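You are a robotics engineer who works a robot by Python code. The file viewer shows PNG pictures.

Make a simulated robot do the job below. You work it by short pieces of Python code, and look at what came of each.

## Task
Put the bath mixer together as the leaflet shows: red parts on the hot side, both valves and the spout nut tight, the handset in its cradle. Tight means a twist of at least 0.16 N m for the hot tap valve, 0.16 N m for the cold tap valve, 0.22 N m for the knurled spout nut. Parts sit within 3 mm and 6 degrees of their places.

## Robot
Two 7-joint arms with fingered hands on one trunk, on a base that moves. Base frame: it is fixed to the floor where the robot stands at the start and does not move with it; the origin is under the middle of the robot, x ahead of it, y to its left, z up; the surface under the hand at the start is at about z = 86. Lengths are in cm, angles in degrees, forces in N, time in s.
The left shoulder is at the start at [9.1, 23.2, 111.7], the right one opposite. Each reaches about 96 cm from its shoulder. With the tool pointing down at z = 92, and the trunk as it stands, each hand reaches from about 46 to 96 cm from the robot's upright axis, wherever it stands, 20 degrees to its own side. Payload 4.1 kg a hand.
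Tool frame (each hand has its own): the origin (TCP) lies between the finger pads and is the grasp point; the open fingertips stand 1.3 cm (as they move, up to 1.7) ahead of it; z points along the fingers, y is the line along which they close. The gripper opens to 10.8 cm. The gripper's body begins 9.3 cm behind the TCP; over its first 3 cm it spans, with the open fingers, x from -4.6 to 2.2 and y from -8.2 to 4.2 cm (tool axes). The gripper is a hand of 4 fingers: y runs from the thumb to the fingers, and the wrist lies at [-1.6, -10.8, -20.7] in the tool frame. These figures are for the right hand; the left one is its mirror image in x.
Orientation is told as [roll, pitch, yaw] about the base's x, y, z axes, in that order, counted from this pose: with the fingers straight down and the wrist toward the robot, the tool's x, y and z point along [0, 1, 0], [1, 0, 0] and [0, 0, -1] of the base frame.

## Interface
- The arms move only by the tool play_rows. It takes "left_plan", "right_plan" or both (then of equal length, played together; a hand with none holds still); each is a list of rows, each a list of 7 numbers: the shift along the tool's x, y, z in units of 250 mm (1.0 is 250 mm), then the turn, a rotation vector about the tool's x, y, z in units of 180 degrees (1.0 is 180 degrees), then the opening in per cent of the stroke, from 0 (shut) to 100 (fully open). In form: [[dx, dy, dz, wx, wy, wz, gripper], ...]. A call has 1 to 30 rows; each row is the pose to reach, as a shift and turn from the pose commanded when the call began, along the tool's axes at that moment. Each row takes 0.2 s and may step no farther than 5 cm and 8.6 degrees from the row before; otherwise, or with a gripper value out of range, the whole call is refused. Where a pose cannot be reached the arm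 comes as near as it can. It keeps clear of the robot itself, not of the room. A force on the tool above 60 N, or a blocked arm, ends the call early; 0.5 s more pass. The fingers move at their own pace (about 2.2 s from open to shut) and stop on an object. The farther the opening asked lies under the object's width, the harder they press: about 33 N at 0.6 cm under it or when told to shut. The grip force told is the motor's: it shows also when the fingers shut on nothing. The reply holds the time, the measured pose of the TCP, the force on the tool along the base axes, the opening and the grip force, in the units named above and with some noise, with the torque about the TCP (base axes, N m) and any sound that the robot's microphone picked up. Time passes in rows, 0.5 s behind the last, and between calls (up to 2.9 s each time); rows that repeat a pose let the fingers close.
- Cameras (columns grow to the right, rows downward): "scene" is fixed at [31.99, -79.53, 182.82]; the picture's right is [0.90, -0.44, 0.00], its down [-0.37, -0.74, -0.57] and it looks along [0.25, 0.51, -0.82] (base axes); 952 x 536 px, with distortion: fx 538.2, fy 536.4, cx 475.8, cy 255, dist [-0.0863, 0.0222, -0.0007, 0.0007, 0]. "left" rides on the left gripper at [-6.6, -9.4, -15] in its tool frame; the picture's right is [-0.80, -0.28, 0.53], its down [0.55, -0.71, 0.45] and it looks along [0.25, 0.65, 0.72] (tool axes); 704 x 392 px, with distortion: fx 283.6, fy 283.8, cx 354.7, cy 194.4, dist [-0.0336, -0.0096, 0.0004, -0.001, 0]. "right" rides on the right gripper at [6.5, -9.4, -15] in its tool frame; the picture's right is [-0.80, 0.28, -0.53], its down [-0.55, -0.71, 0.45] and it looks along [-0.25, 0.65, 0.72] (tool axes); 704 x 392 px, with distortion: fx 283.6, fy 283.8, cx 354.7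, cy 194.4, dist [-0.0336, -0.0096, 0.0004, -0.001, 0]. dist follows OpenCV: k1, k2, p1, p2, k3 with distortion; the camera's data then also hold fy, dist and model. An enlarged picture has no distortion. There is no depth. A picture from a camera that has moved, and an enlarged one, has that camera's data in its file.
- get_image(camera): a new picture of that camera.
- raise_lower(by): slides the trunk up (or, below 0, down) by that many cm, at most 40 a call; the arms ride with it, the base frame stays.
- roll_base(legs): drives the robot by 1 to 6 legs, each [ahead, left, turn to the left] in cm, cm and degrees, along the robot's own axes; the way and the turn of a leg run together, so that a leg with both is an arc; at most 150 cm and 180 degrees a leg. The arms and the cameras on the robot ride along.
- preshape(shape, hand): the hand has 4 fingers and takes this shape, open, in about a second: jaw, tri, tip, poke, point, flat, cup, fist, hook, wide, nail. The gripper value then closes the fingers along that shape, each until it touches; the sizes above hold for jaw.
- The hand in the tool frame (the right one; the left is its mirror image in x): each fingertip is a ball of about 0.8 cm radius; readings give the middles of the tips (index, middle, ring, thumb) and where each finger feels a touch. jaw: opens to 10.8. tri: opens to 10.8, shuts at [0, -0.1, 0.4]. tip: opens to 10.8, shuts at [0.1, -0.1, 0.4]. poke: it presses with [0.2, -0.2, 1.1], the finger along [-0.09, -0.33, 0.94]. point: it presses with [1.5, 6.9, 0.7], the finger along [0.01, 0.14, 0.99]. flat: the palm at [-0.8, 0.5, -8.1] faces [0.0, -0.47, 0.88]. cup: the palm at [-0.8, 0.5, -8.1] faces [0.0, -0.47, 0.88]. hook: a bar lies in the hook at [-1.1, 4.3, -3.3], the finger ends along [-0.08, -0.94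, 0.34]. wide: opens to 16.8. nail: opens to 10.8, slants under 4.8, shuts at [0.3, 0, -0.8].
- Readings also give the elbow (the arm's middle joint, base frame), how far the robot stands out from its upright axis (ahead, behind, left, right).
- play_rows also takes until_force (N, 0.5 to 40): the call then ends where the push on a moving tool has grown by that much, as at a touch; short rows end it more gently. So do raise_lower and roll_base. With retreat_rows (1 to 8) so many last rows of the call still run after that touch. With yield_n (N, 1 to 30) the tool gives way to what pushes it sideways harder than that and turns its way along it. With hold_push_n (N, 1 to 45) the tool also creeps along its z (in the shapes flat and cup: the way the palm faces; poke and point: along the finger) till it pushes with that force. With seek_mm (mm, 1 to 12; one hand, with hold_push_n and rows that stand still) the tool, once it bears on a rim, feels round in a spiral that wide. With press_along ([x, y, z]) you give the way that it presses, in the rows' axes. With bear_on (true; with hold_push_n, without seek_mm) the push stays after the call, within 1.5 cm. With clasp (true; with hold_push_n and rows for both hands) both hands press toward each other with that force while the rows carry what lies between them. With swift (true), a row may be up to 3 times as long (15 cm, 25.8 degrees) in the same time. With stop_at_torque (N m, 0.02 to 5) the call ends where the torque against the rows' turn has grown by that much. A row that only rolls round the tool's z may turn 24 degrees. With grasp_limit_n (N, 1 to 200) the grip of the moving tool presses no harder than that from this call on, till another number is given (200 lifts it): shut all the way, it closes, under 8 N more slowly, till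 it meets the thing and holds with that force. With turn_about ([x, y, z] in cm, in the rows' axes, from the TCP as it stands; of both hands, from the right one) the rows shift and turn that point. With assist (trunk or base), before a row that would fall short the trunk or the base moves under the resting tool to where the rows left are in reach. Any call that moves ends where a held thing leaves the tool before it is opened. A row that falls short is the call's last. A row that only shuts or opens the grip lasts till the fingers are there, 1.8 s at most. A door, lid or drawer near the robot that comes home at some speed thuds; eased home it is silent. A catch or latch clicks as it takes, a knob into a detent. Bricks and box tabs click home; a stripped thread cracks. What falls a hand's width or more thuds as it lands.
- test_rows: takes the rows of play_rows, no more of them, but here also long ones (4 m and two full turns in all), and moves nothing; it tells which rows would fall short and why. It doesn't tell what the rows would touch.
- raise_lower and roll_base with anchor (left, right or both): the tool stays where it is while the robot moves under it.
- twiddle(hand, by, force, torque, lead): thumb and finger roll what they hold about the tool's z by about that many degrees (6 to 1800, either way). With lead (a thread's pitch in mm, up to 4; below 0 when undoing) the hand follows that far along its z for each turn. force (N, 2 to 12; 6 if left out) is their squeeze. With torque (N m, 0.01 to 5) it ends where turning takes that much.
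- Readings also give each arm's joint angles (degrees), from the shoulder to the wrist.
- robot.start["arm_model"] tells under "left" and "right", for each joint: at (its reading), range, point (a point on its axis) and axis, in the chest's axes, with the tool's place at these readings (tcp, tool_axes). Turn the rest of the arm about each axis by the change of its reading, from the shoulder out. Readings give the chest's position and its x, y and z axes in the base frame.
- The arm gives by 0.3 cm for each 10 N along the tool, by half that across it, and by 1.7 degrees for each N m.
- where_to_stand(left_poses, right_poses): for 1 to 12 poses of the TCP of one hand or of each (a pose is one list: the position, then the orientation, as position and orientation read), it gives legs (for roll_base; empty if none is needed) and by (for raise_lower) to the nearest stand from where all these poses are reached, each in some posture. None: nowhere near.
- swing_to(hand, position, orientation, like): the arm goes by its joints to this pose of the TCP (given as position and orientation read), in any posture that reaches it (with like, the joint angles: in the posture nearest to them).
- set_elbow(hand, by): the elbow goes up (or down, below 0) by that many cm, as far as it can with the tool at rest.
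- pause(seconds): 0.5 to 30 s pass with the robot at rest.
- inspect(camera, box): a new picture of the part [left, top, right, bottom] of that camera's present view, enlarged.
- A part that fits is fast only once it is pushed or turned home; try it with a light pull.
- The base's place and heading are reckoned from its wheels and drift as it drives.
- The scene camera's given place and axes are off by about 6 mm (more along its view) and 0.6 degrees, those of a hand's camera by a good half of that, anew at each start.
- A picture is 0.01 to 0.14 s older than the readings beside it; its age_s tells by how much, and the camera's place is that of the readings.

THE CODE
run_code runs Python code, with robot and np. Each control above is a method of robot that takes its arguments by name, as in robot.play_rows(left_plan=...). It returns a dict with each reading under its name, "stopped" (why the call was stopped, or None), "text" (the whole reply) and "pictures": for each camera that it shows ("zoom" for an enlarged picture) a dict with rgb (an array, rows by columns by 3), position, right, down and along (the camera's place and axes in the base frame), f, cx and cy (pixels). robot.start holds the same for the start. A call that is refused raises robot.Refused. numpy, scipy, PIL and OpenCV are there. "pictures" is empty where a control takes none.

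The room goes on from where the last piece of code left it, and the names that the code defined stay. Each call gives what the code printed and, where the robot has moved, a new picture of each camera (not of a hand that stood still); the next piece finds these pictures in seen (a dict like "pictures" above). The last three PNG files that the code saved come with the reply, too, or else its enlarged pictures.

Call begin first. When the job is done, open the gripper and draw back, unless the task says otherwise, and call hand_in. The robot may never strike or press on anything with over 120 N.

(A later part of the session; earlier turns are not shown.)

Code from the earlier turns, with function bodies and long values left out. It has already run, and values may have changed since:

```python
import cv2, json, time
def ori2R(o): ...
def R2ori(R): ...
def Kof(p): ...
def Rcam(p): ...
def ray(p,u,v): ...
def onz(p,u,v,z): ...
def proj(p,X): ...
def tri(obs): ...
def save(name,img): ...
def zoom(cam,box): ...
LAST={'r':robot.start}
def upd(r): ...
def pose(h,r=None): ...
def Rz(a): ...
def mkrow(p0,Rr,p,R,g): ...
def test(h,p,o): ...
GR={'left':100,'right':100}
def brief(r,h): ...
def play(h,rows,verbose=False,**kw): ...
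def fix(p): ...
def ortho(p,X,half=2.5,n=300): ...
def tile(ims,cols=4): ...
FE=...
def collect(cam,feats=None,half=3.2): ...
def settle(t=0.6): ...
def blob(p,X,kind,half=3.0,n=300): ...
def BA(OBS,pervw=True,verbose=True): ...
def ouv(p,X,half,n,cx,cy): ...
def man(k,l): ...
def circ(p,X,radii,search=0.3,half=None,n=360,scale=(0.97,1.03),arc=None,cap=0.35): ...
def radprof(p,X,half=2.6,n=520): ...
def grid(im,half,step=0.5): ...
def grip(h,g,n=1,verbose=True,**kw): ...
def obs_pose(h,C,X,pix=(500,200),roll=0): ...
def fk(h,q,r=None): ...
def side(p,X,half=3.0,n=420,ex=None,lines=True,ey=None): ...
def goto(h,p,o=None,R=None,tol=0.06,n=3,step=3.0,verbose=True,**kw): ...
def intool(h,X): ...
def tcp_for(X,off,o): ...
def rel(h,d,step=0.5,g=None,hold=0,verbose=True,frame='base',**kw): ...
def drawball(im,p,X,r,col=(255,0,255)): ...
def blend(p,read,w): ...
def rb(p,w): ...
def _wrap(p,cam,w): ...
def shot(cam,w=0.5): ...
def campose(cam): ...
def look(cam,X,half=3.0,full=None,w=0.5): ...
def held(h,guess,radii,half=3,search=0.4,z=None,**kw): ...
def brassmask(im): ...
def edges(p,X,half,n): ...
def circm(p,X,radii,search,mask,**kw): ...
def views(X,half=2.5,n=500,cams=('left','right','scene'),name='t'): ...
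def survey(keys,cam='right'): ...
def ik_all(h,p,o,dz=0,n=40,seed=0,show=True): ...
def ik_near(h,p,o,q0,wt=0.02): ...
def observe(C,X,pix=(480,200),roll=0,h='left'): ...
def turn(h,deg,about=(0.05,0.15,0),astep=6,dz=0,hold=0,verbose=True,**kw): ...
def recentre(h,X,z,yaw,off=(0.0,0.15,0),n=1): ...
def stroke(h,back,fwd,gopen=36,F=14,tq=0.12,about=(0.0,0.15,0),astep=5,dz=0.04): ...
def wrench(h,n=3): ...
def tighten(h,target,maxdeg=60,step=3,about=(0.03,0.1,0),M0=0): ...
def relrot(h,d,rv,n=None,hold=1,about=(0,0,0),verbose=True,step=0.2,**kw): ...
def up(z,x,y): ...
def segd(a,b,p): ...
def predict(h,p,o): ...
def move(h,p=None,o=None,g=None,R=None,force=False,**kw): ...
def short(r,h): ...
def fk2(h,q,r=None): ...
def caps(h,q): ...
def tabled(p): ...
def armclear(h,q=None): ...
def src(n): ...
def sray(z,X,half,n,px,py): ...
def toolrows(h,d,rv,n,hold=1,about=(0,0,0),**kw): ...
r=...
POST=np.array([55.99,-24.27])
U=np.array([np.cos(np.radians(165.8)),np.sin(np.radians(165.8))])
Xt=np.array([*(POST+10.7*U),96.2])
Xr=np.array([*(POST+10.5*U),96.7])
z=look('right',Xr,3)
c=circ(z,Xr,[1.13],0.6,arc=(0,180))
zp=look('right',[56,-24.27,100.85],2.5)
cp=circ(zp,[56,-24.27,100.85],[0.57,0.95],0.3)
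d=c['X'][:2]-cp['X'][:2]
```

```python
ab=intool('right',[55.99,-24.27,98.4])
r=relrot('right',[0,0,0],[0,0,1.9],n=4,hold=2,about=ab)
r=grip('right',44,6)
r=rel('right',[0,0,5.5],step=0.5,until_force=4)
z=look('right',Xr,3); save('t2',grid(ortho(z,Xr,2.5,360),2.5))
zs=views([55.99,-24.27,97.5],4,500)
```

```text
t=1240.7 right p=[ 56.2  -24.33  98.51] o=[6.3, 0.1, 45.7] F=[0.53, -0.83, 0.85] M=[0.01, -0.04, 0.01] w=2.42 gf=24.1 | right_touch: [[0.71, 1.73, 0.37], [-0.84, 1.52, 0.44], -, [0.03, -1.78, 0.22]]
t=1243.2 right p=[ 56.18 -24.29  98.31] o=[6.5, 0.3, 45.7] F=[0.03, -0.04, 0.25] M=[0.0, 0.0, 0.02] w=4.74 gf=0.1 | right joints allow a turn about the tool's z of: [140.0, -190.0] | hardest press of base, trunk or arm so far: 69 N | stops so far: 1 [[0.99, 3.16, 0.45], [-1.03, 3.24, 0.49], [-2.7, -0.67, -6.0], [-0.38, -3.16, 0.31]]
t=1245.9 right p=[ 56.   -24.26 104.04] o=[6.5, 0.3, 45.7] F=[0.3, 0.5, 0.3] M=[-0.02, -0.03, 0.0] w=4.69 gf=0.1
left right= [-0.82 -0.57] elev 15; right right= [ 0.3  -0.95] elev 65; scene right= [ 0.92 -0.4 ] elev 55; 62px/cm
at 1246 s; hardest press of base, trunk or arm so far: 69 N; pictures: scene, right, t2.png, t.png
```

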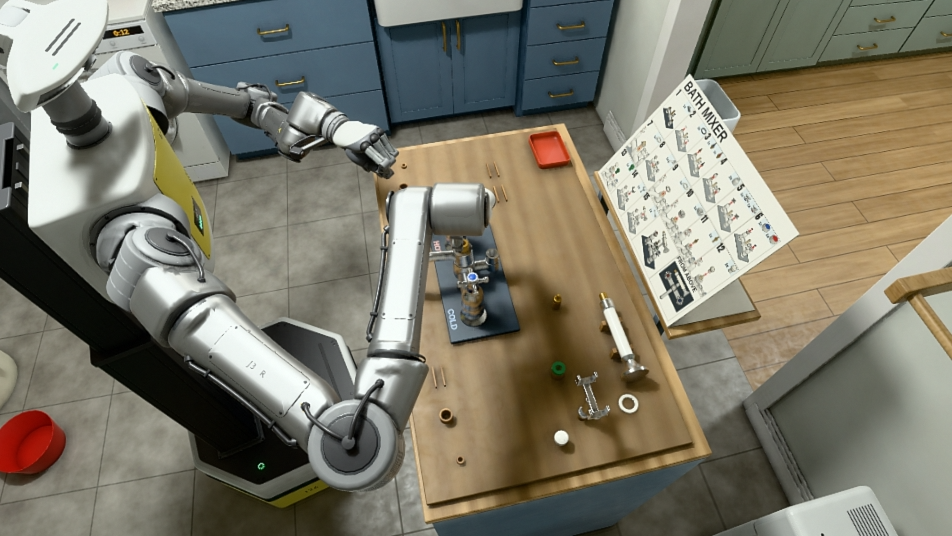

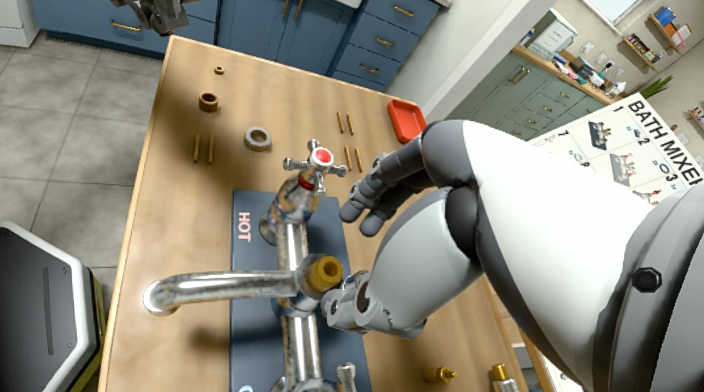

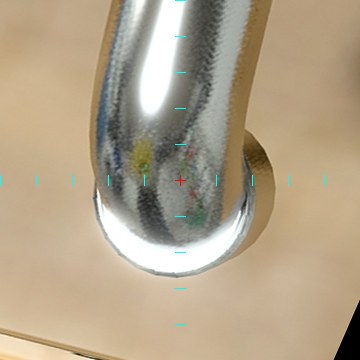

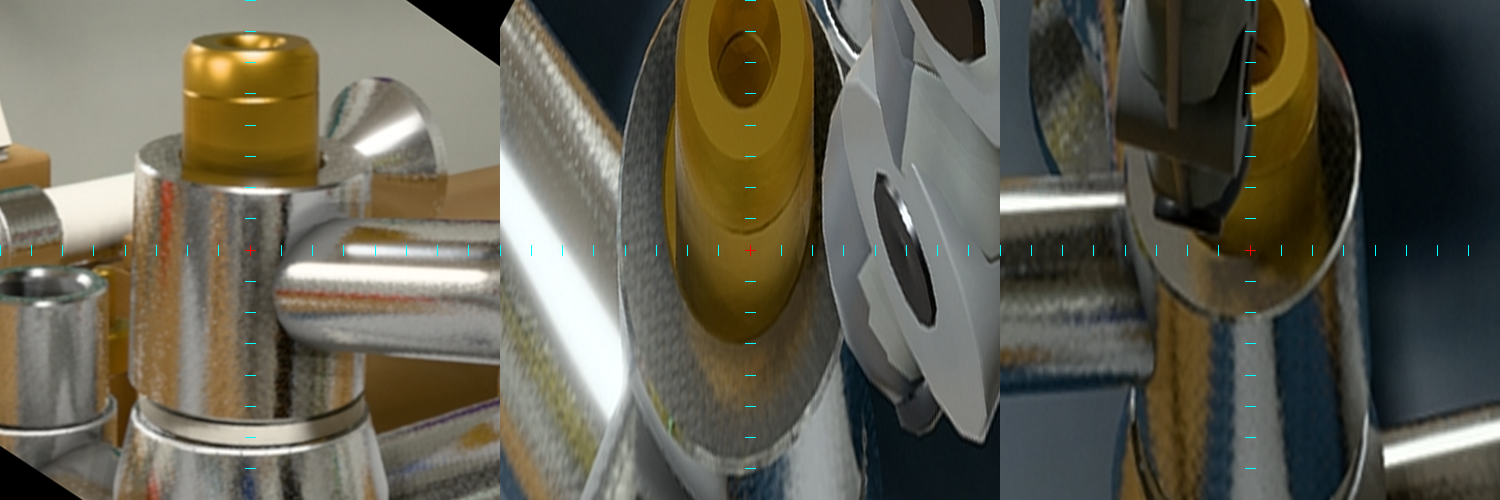

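```python
r=rel('right',[0,0,6],step=2,verbose=False)
r=move('right',[66,-50,111],[0,0,20],verbose=False)
r=goto('right',[73,-58,106],[0,0,10],n=0); print(LAST['r']['right_joint angles'])
zr=look('right',[71,-55,89],13); zsc=look('scene',[71,-55,89],13)
save('t',tile([grid(ortho(zr,[70,-54,90],16,800),16,2),grid(ortho(zsc,[70,-54,90],16,800),16,2)],2))
```

```text
t=1251.1 right p=[ 73.1  -57.92 105.99] o=[0.0, 0.2, 9.9] F=[-1.0, -0.6, 0.2] M=[0.01, 0.02, -0.02] w=4.7 gf=0.0
[54.4, 73.5, -37.5, 72.7, 83.3, -64.7, -1.7]
at 1251 s; hardest press of base, trunk or arm so far: 69 N; pictures: scene, right, t.png
```

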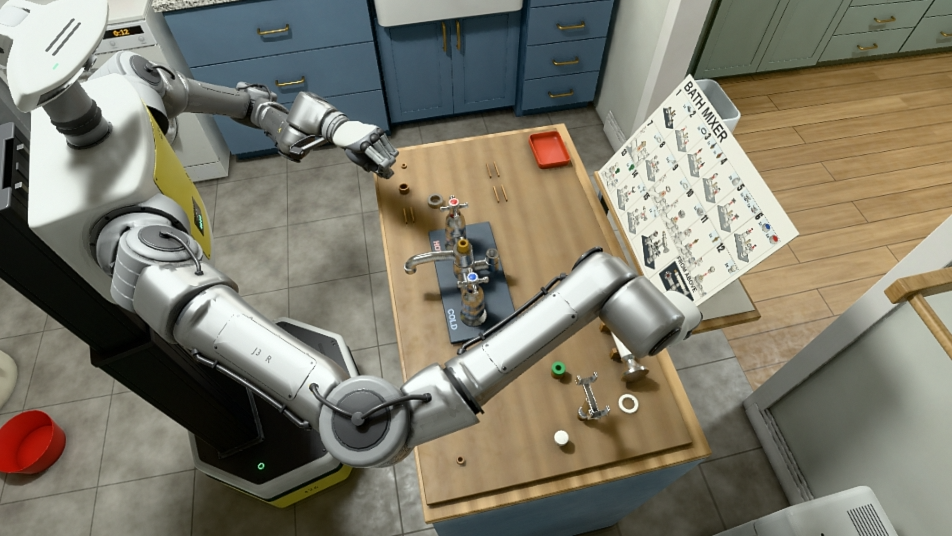

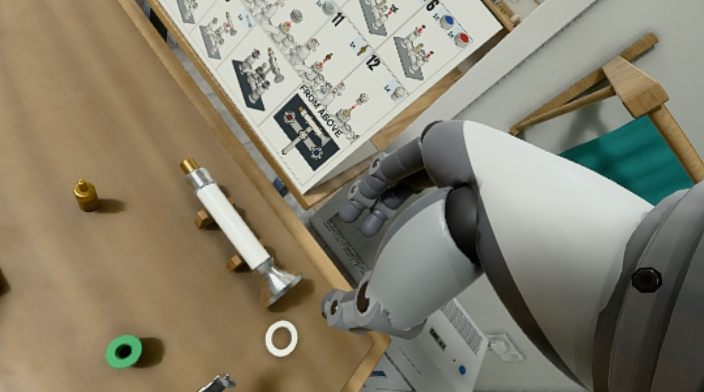

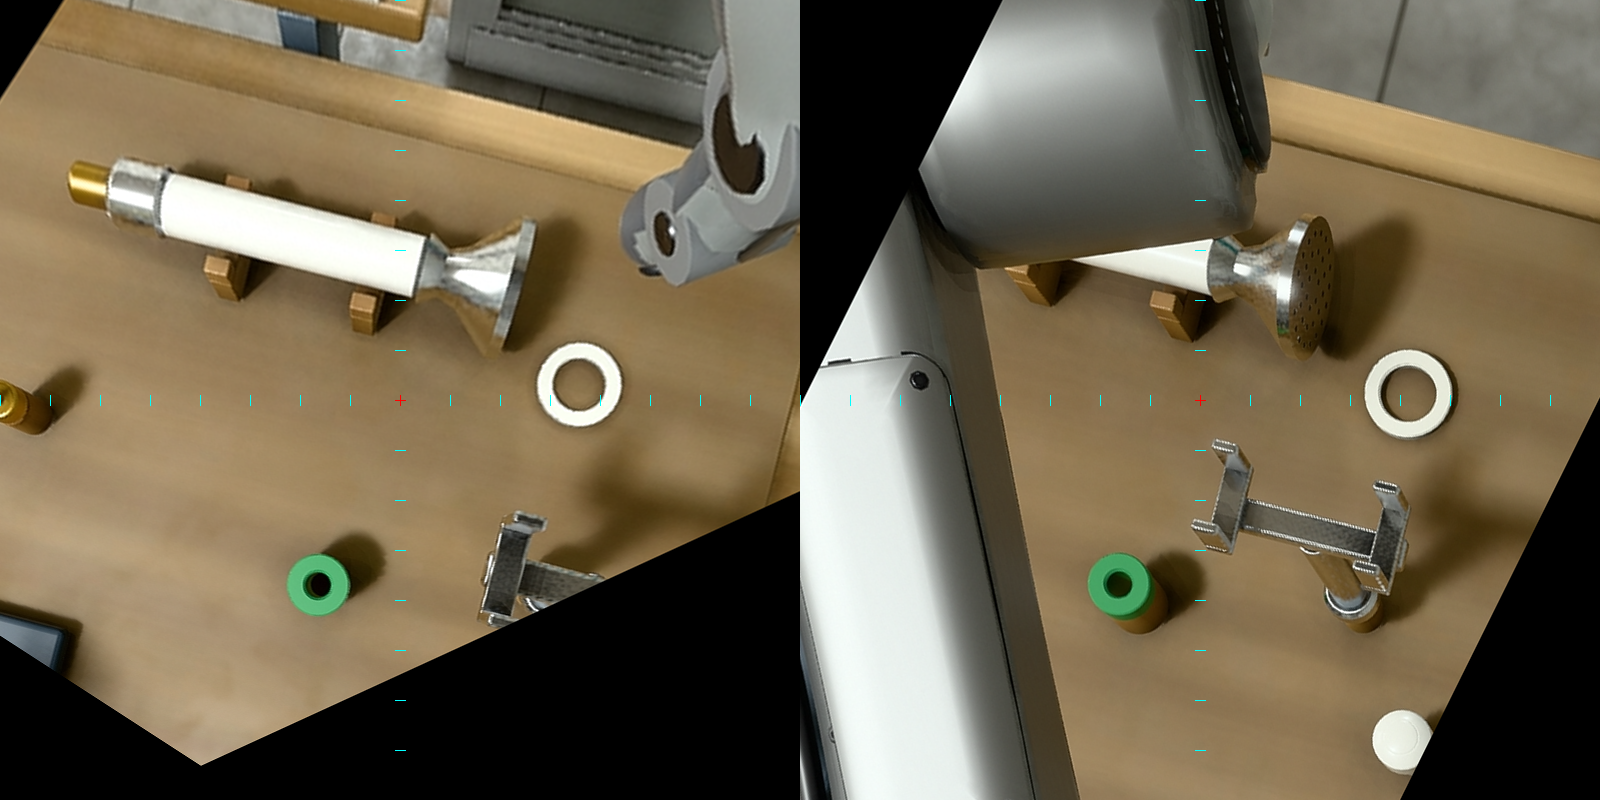

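```python
robot.preshape(shape='nail',hand='right'); GR['right']=100; r=grip('right',34,6,verbose=False)
r=goto('right',[68,-36,103],[0,0,38],n=0)
P,Rr=pose('right'); Xc=P+Rr@np.array([0,-4,-10.])
zl=look('left',Xc,15); d=Xc-zl['position']; print(np.degrees(np.arctan2(d[1],d[0])),d)
im=side(zl,Xc,14,980); save('t',im)
```

```text
t=1257.6 right p=[ 67.92 -36.08 102.67] o=[-0.1, 0.0, 37.9] F=[0.7, -0.4, 0.7] M=[0.03, 0.0, 0.05] w=3.76 gf=0.0
-56.18046187310213 [ 29.82 -44.52   5.45]
at 1258 s; hardest press of base, trunk or arm so far: 69 N; pictures: scene, right, t.png
```

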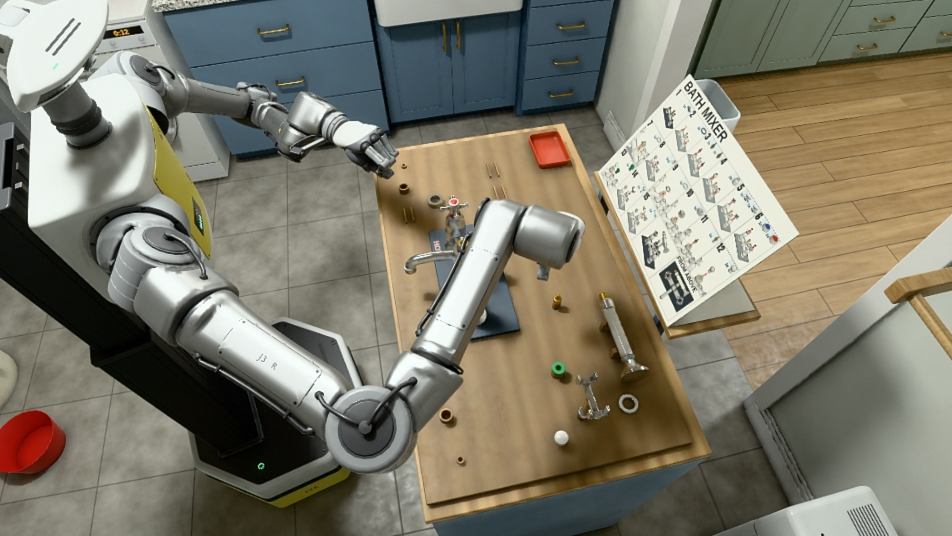

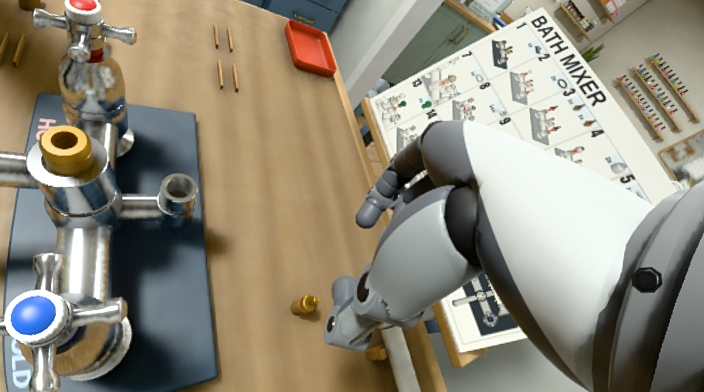

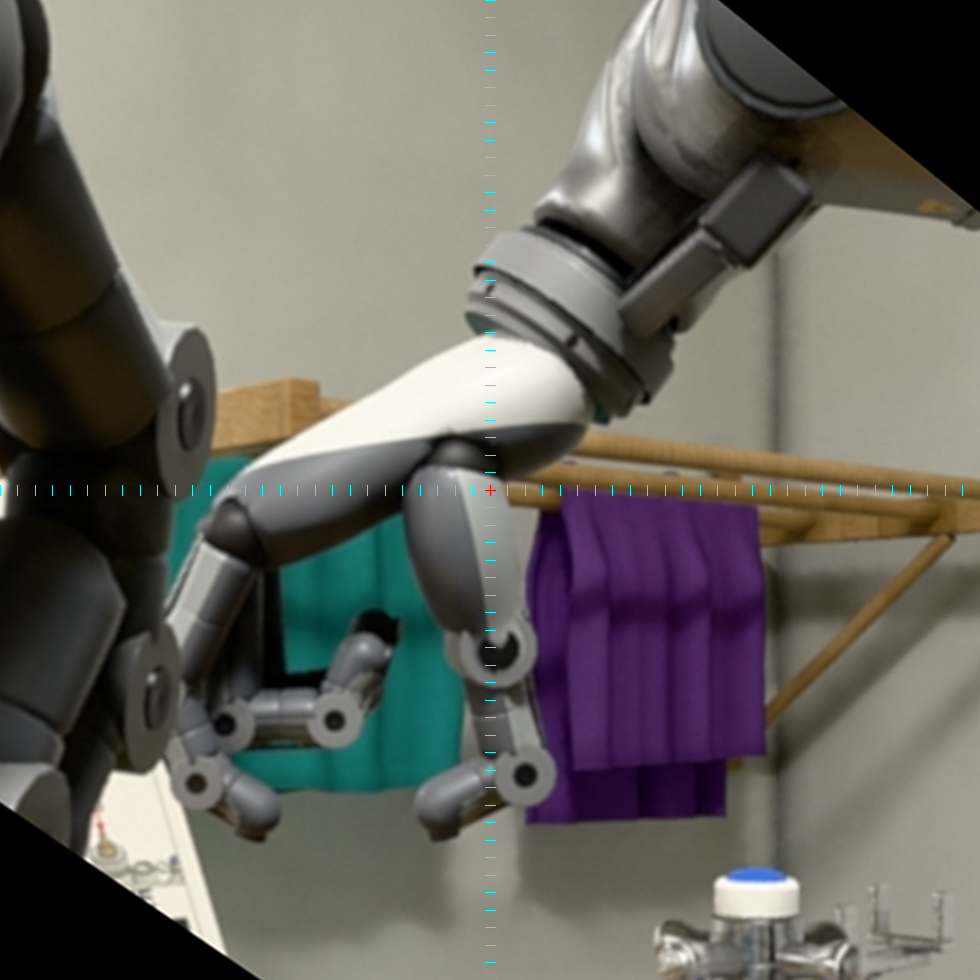

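```python
r=move('right',[70,-45,105],[0,0,0],verbose=False)
o=[0,0,-21]; T=tcp_for([71.3,-61.88,96],(0.05,-0.3,0),o)
for zz in (96,92,87.4): print(predict('right',[T[0],T[1],zz],o))
r=move('right',[T[0],T[1],103],o,verbose=False)
r=goto('right',T,o,n=1,step=1.5); print(LAST['r']['right_joint angles'])
z=look('right',FE['w2'],3); c=circ(z,FE['w2'],[1.16,1.8],0.5); print(c['X'],c['s'])
Xc=[62.2,-59.9,98]
zl=look('left',[65,-60,102],10); zs=look('scene',Xc,8)
save('t',tile([side(zl,[65,-60,102],9,720),grid(ortho(zs,[62.2,-59.9,99.2],6,720),6,1)],2))
```

```text
(6.7, 'wrist-cradle')
(3.7, 'wrist-cradle')
(-1.2, 'wrist-cradle')
t=1264.6 right p=[ 71.57 -61.83  96.08] o=[0.0, 0.1, -21.0] F=[1.2, 0.2, 0.4] M=[0.0, -0.01, 0.01] w=3.76 gf=0.1
[42.5, 72.1, -40.0, 78.7, 57.9, -58.6, 39.5]
[ 71.31 -61.8   87.49] 0.997
at 1265 s; hardest press of base, trunk or arm so far: 69 N; pictures: scene, right, t.png
```

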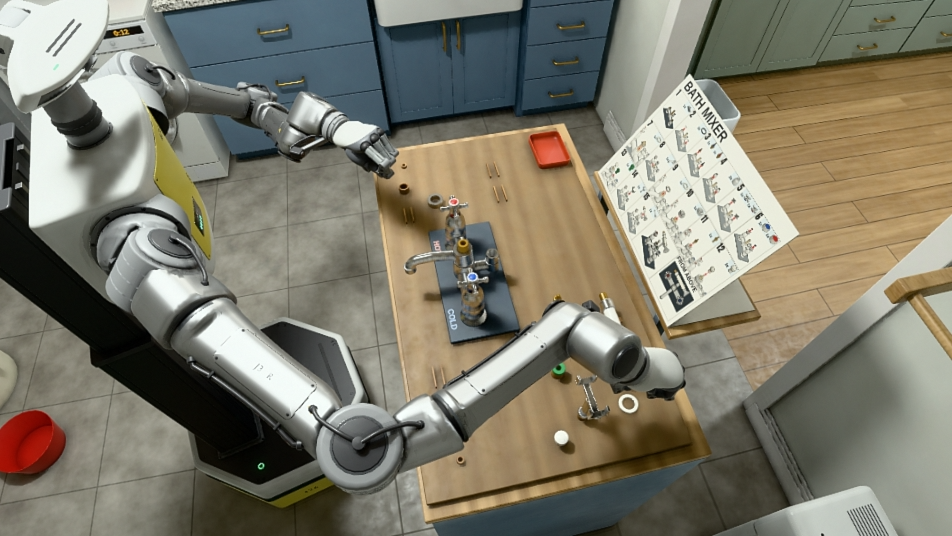

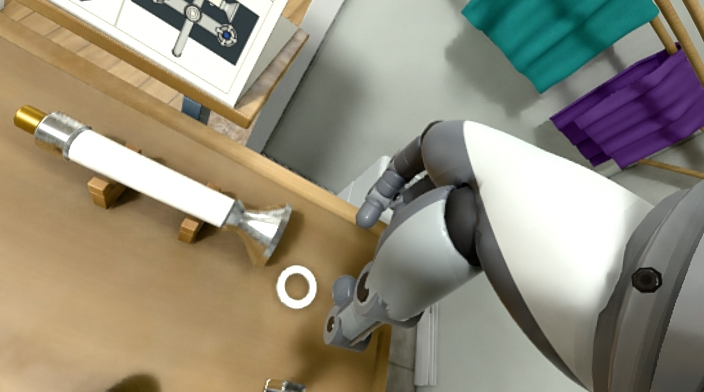

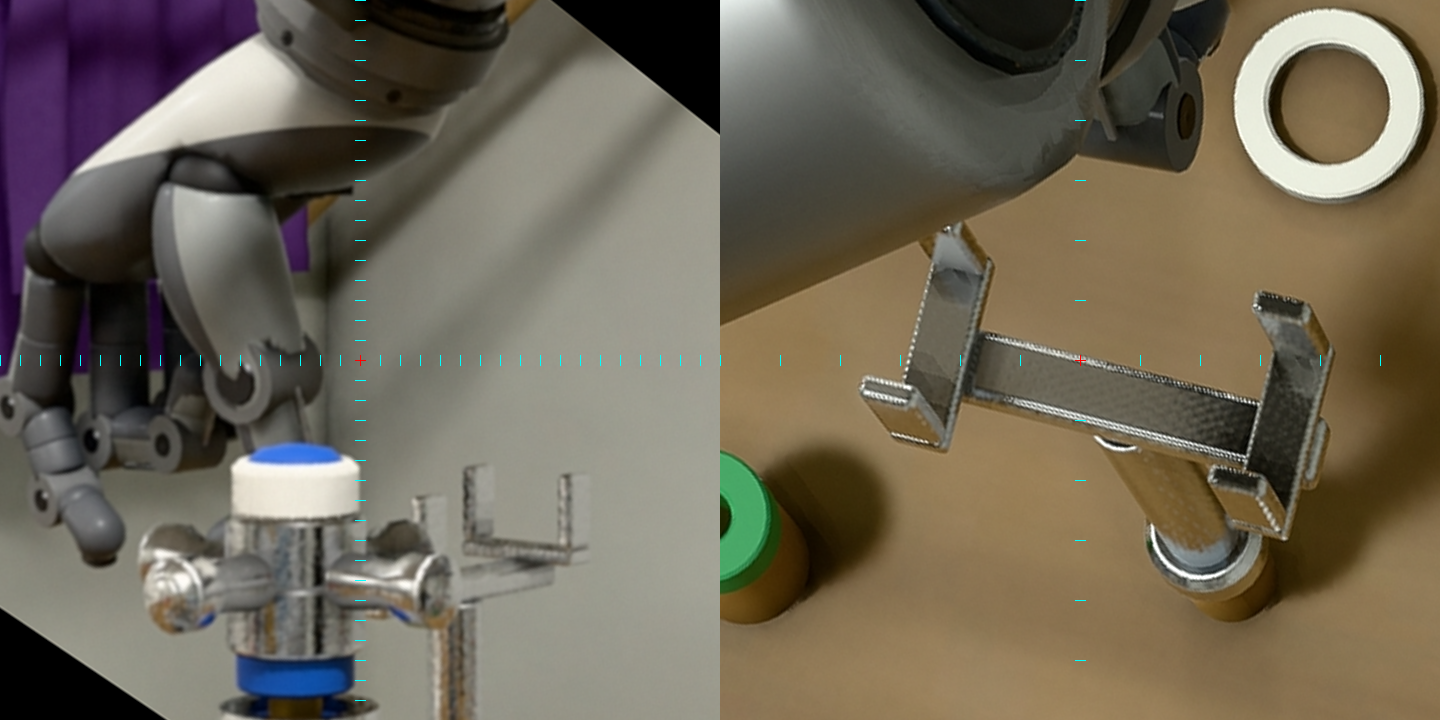

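```python
PR=np.array([[61.56,-56.68,99.2],[64.5,-57.35,99.2],[60.02,-62.41,99.2],[63.07,-63.15,99.2]])
def flange_clear(yaw,Tz=87.35,offy=-0.35,xc=-1.7):
    o=[0,0,yaw]; Tt=tcp_for([71.3,-61.84,Tz],(0.05,offy,0),o); Rr=ori2R(o)
    nrm=np.array([0,-0.55,-0.835]); c0=np.array([xc,-5.4,-13.4]); out=[]
    for p in PR:
        t=Rr.T@(p-Tt)-c0; ax=t@nrm; rad=np.linalg.norm(t-ax*nrm); ds=[]
        for a0,a1,rr in ((0,0.5,2.5),(0.4,3.0,3.1),(3,10,3.2)):
            ds.append(np.hypot(max(a0-ax,ax-a1,0),max(rad-rr,0)))
        out.append(round(min(ds)-0.35,2))
    return out
for yw in (-15,-18,-21,-24,-27,-30): print(yw,flange_clear(yw))
r=grip('right',38,3,verbose=False)
o=[0,0,-23]; T=tcp_for([71.3,-61.84,90],(0.05,-0.35,0),o)
r=move('right',T,o,step=0.5,force=True,until_force=3,hold=2,verbose=False); print(short(r,'right'))
zl=look('left',[65,-60,101],7); zs=look('scene',Xc,8)
save('t',tile([side(zl,[64,-60,101],6,720),grid(ortho(zs,[62.2,-59.9,99.2],6,720),6,1)],2))
```

```text
-15 [np.float64(3.56), np.float64(1.88), np.float64(2.42), np.float64(0.07)]
-18 [np.float64(3.32), np.float64(1.61), np.float64(2.45), np.float64(0.2)]
-21 [np.float64(3.09), np.float64(1.35), np.float64(2.52), np.float64(0.36)]
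-24 [np.float64(2.88), np.float64(1.1), np.float64(2.61), np.float64(0.54)]
-27 [np.float64(2.7), np.float64(0.87), np.float64(2.73), np.float64(0.74)]
-30 [np.float64(2.54), np.float64(0.64), np.float64(2.87), np.float64(0.97)]
CLEARANCE right (1.8, 'wrist-cradle')
t=1268.8 right p=[ 71.57 -62.12  89.89] o=[0.0, -0.3, -22.9] F=[0.04, -0.21, -0.12] M=[-0.02, 0.01, 0.01] w=4.13 gf=0.0
at 1269 s; hardest press of base, trunk or arm so far: 69 N; pictures: scene, right, t.png
```

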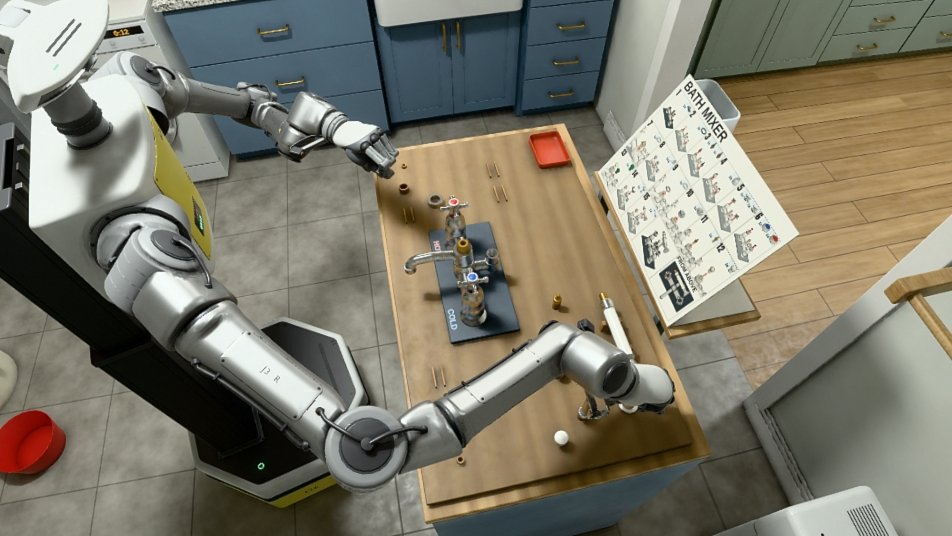

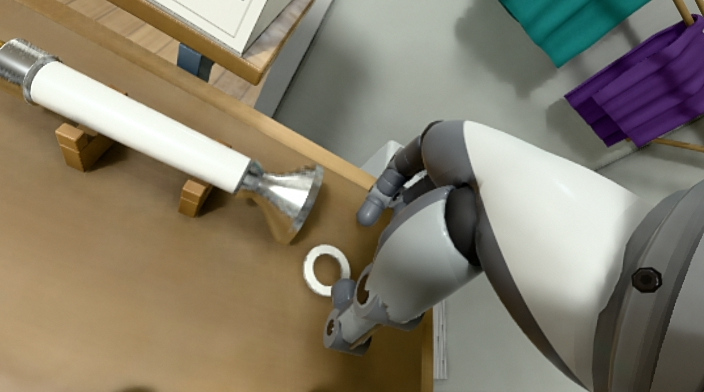

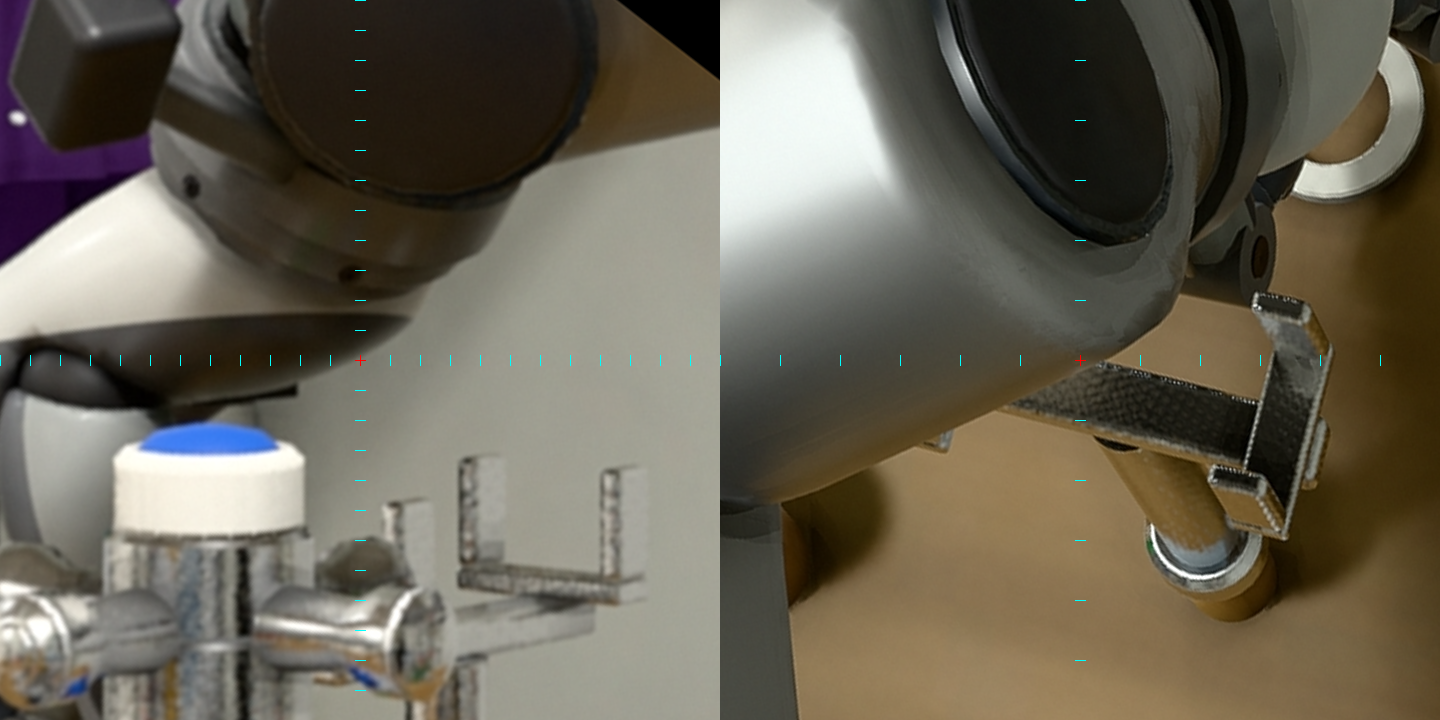

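```python
o=[0,0,-26]; T=tcp_for([71.3,-61.84,88.4],(0.05,-0.35,0),o)
r=move('right',T,o,step=0.3,force=True,until_force=2.5,hold=2,verbose=False); print(short(r,'right'))
z=look('right',FE['w2'],4,w=1); c=circ(z,FE['w2'],[1.16,1.8],0.5); print(c['X'],c['s'],intool('right',c['X']))
zl=look('left',[65,-60,101],7); zs=look('scene',Xc,8)
save('t',tile([side(zl,[64,-60,101],6,600),grid(ortho(zs,[62.2,-59.9,99.2],6,600),6,1),cv2.resize(c['im'],(600,600))],3))
```

```text
CLEARANCE right (0.4, 'wrist-cradle')
t=1270.4 right p=[ 71.51 -62.04  88.54] o=[0.2, 0.1, -25.9] F=[-0.2, 0.5, 0.09] M=[0.0, 0.03, 0.02] w=4.13 gf=0.0
[ 71.2  -61.91  87.49] 1.0 [-0.02 -0.33  1.05]
at 1270 s; hardest press of base, trunk or arm so far: 69 N; pictures: scene, right, t.png
```

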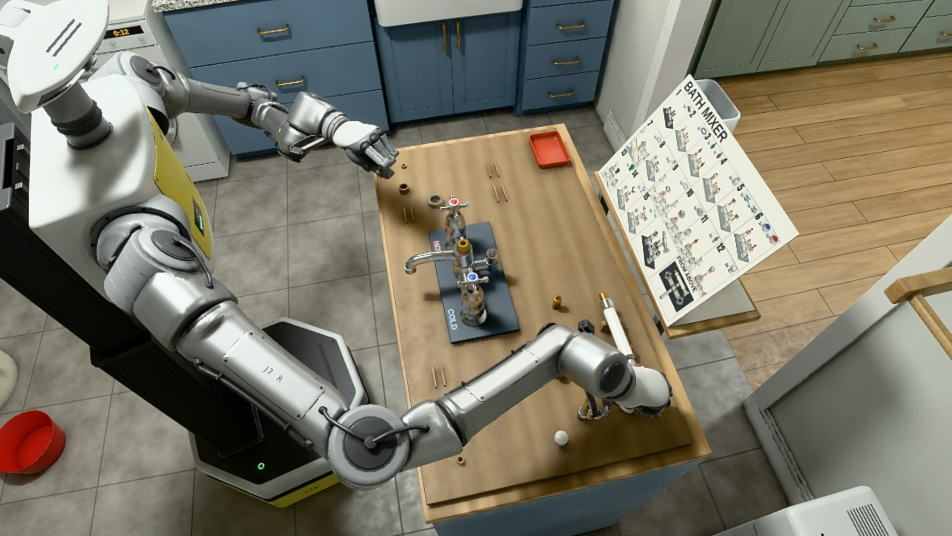

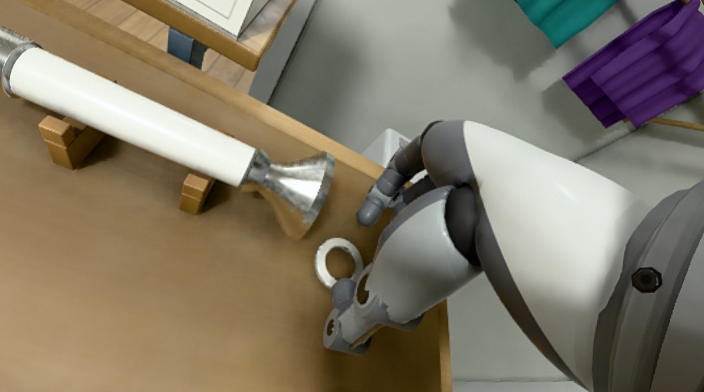

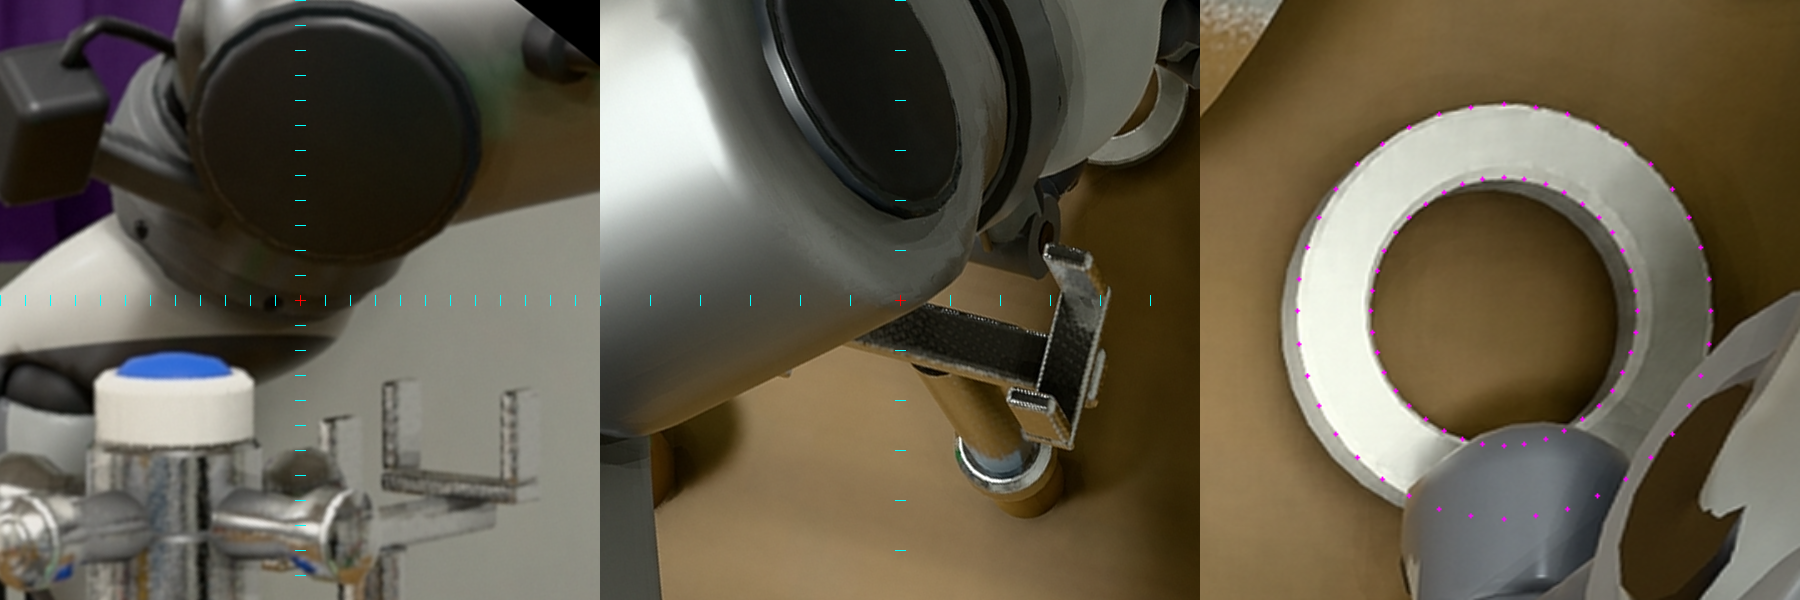

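```python
r=rel('right',[0,0,-0.6],step=0.2,until_force=2.2)
if not r['stopped']: r=rel('right',[0,0,-0.8],step=0.07,until_force=2.2)
print(r['stopped'])
if pose('right')[0][2]<87.55:
    r=grip('right',0,10,grasp_limit_n=5,hold_push_n=3)
    r=rel('right',[0,0,4],step=0.4,hold=2)
    z=look('right',pose('right')[0],4,w=1); c=held('right',[0.1,0,0.0],[1.16,1.8],z=z); print(c['t'],c['s'])
    zs=look('scene',Xc,8)
    save('t',tile([cv2.resize(c['im'],(600,600)),grid(ortho(zs,[62.2,-59.9,99.2],6,600),6,1)],2))
```

```text
t=1271.5 right p=[ 71.54 -62.03  87.96] o=[0.2, 0.1, -25.9] F=[-0.4, -0.1, -0.2] M=[0.05, 0.04, 0.03] w=4.13 gf=0.1
t=1274.2 right p=[ 71.67 -62.15  87.32] o=[0.2, 0.1, -25.9] F=[0.2, 0.8, 0.5] M=[0.01, -0.04, 0.01] w=4.16 gf=0.1 | right_touch: [[0.48, 2.58, 0.12], -, -, -]
None
t=1276.9 right p=[ 71.76 -62.06  87.35] o=[0.2, 0.0, -25.9] F=[0.33, -0.27, 3.11] M=[-0.02, -0.05, -0.01] w=2.73 gf=5.6 | right joints allow a turn about the tool's z of: [80.0, -60.0] | hardest press of base, trunk or arm so far: 69 N | stops so far: 1 | right_touch: [[0.03, 1.82, -0.18], -, -, [0.21, -1.67, -0.13]] [[0.2, 2.21, -0.81], [-1.01, -0.37, -6.12], [-2.65, -0.56, -6.88], [0.08, -2.15, -0.95]]
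t=1279.8 right p=[ 71.62 -62.01  91.34] o=[0.2, 0.1, -25.9] F=[0.01, 0.01, 0.13] M=[0.01, 0.01, -0.02] w=2.65 gf=3.0 | right_touch: [[-0.1, 1.77, -0.09], -, -, [-0.08, -1.58, -0.13]]
[ 0.13  0.14 -0.  ] 0.996
at 1280 s; hardest press of base, trunk or arm so far: 69 N; pictures: scene, right, t.png
```

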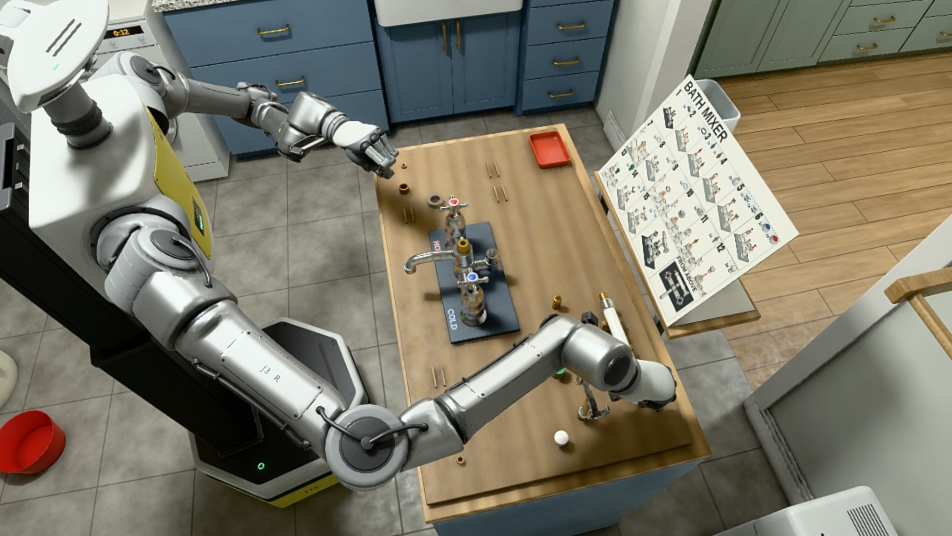

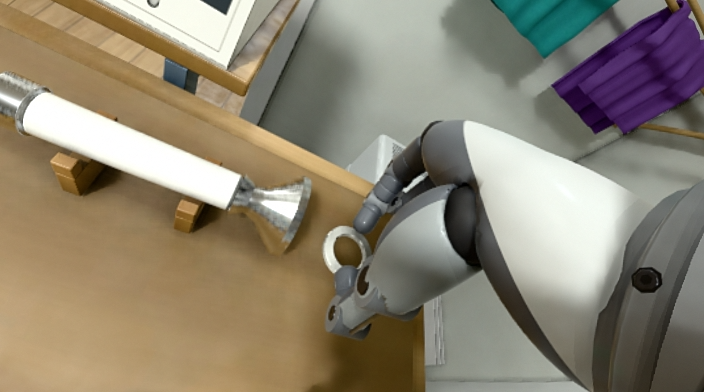

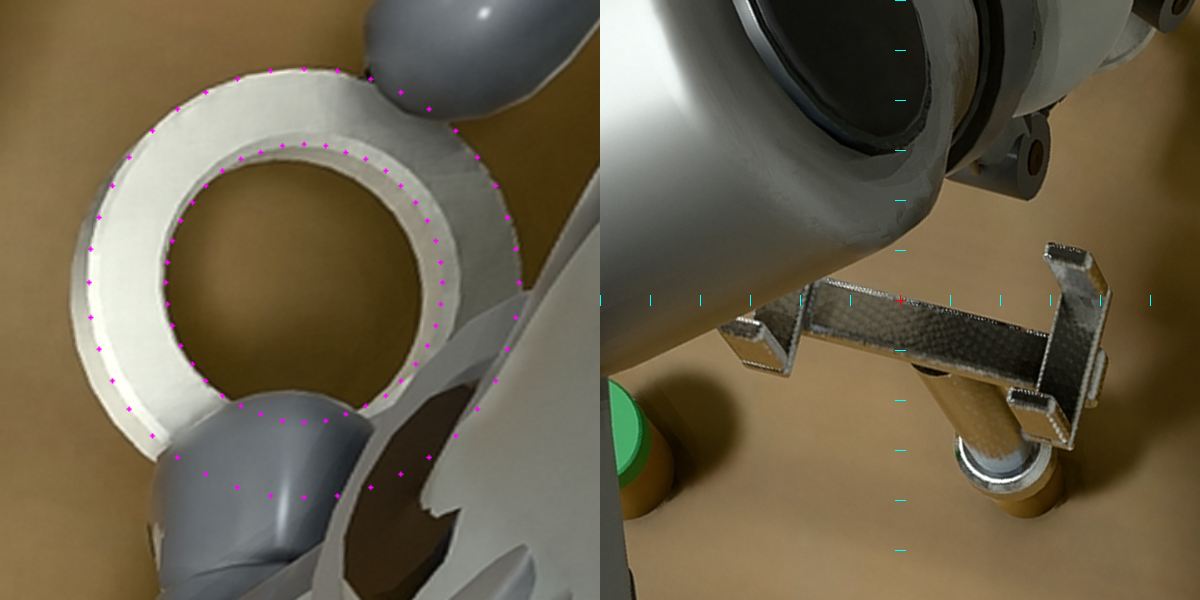

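```python
r=rel('right',[0,0,14.5],step=1.0,verbose=False)
r=move('right',[66,-42,106],[0,0,-5],step=1.3,astep=3,verbose=False); print(short(r,'right'))
r=move('right',[62,-25,105.8],[0,0,15],step=1.2,astep=3,verbose=False)
r=move('right',[55.95,-24.40,105.0],[0,0,15],step=1.0,verbose=False)
r=goto('right',[55.95,-24.42,101.7],[0,0,15],n=1,step=0.6)
print(short(LAST['r'],'right'))
zs=views([55.99,-24.27,101.1],2.5,500)
```

```text
t=1287.2 right p=[ 65.99 -41.86 105.84] o=[-0.3, 0.2, -5.0] F=[0.0, 0.6, -0.3] M=[0.0, -0.02, -0.03] w=2.61 gf=2.8 | right_touch: [[-0.05, 1.77, -0.01], -, -, [0.06, -1.68, -0.12]]
t=1296.6 right p=[ 56.04 -24.68 101.63] o=[-0.2, -0.1, 14.8] F=[-0.2, -0.2, 0.3] M=[-0.02, 0.01, -0.01] w=2.61 gf=3.2
t=1296.6 right p=[ 56.04 -24.68 101.63] o=[-0.2, -0.1, 14.8] F=[-0.2, -0.2, 0.3] M=[-0.02, 0.01, -0.01] w=2.61 gf=3.2 | right_touch: [[-0.16, 1.82, -0.05], -, -, [-0.03, -1.77, -0.08]]
left right= [-0.82 -0.57] elev 9; right right= [-0.33 -0.94] elev 55; scene right= [ 0.92 -0.4 ] elev 54; 100px/cm
at 1297 s; hardest press of base, trunk or arm so far: 69 N; pictures: scene, right, t.png
```

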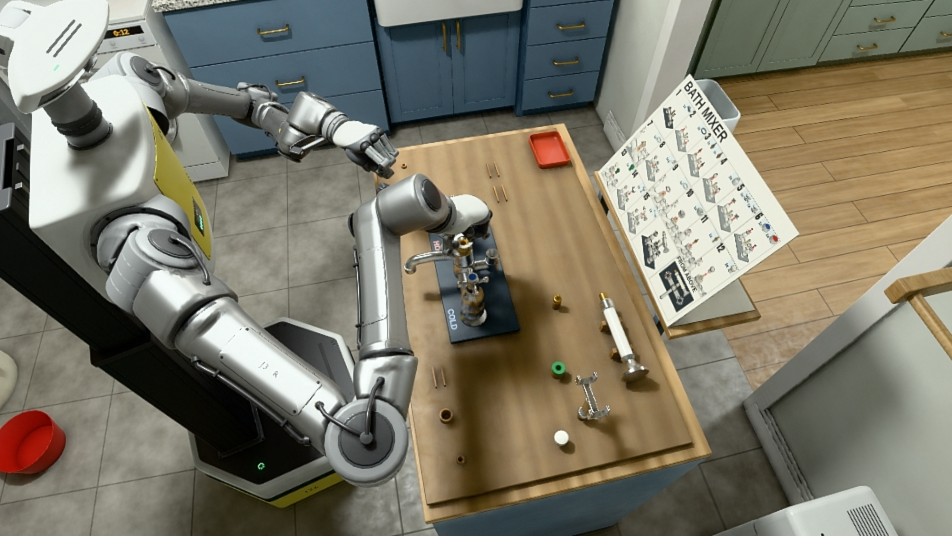

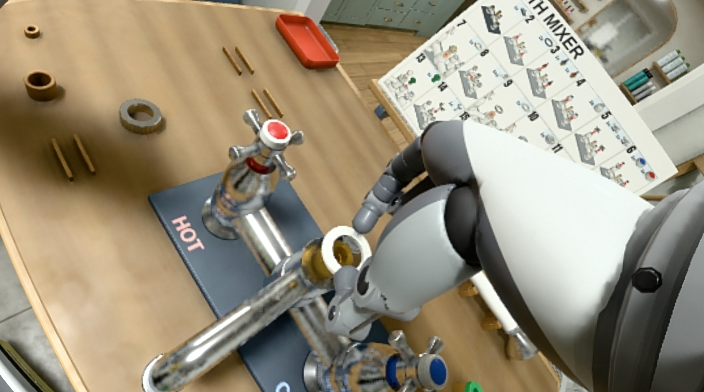

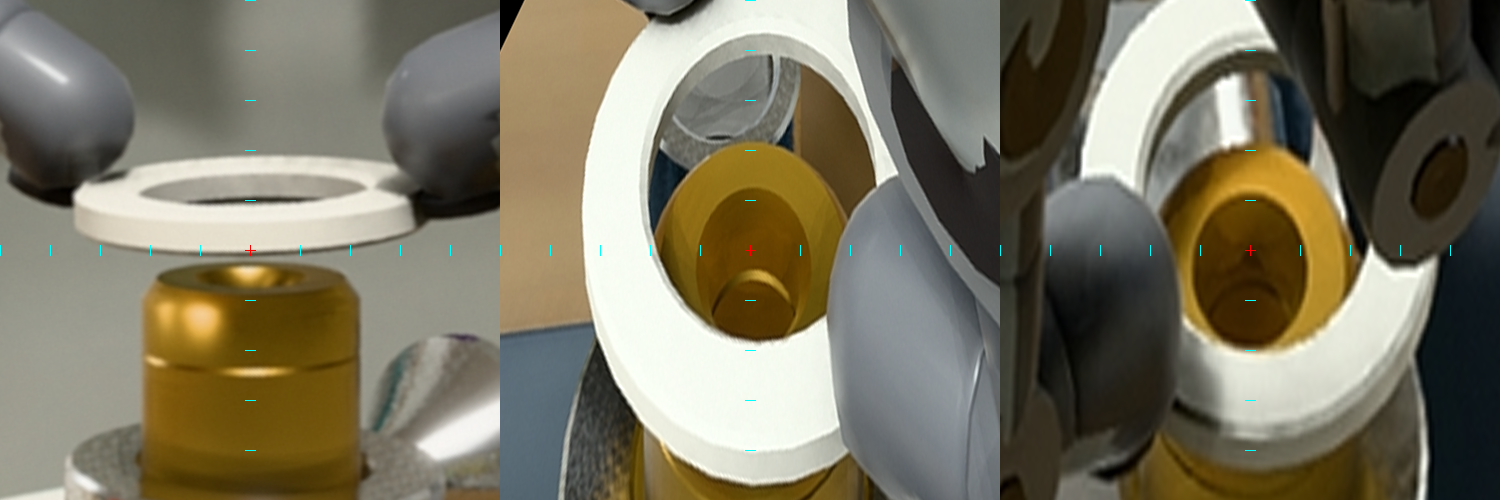

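```python
r=rel('right',[-0.06,0.11,-0.25],step=0.08,hold=2)
r=rel('right',[0,0,-0.9],step=0.05,until_force=1.6,hold=1)
zs=views([55.99,-24.27,100.5],2.5,500)
```

```text
t=1298.3 right p=[ 56.03 -24.5  101.46] o=[-0.2, -0.1, 14.8] F=[-0.17, -0.19, -0.13] M=[-0.06, 0.02, 0.04] w=2.61 gf=2.8 | right_touch: [[-0.11, 1.72, -0.02], -, -, [-0.06, -1.69, -0.12]]
t=1302.6 right p=[ 56.17 -24.4  100.57] o=[-0.2, -0.1, 14.8] F=[-0.8, -0.4, 0.8] M=[0.0, 0.02, -0.04] w=2.46 gf=3.0 | right_touch: [[-0.12, 1.82, 0.0], -, -, [-0.23, -1.56, 0.0]]
left right= [-0.82 -0.57] elev 10; right right= [-0.35 -0.94] elev 53; scene right= [ 0.92 -0.4 ] elev 54; 100px/cm
at 1303 s; hardest press of base, trunk or arm so far: 69 N; pictures: scene, right, t.png
```

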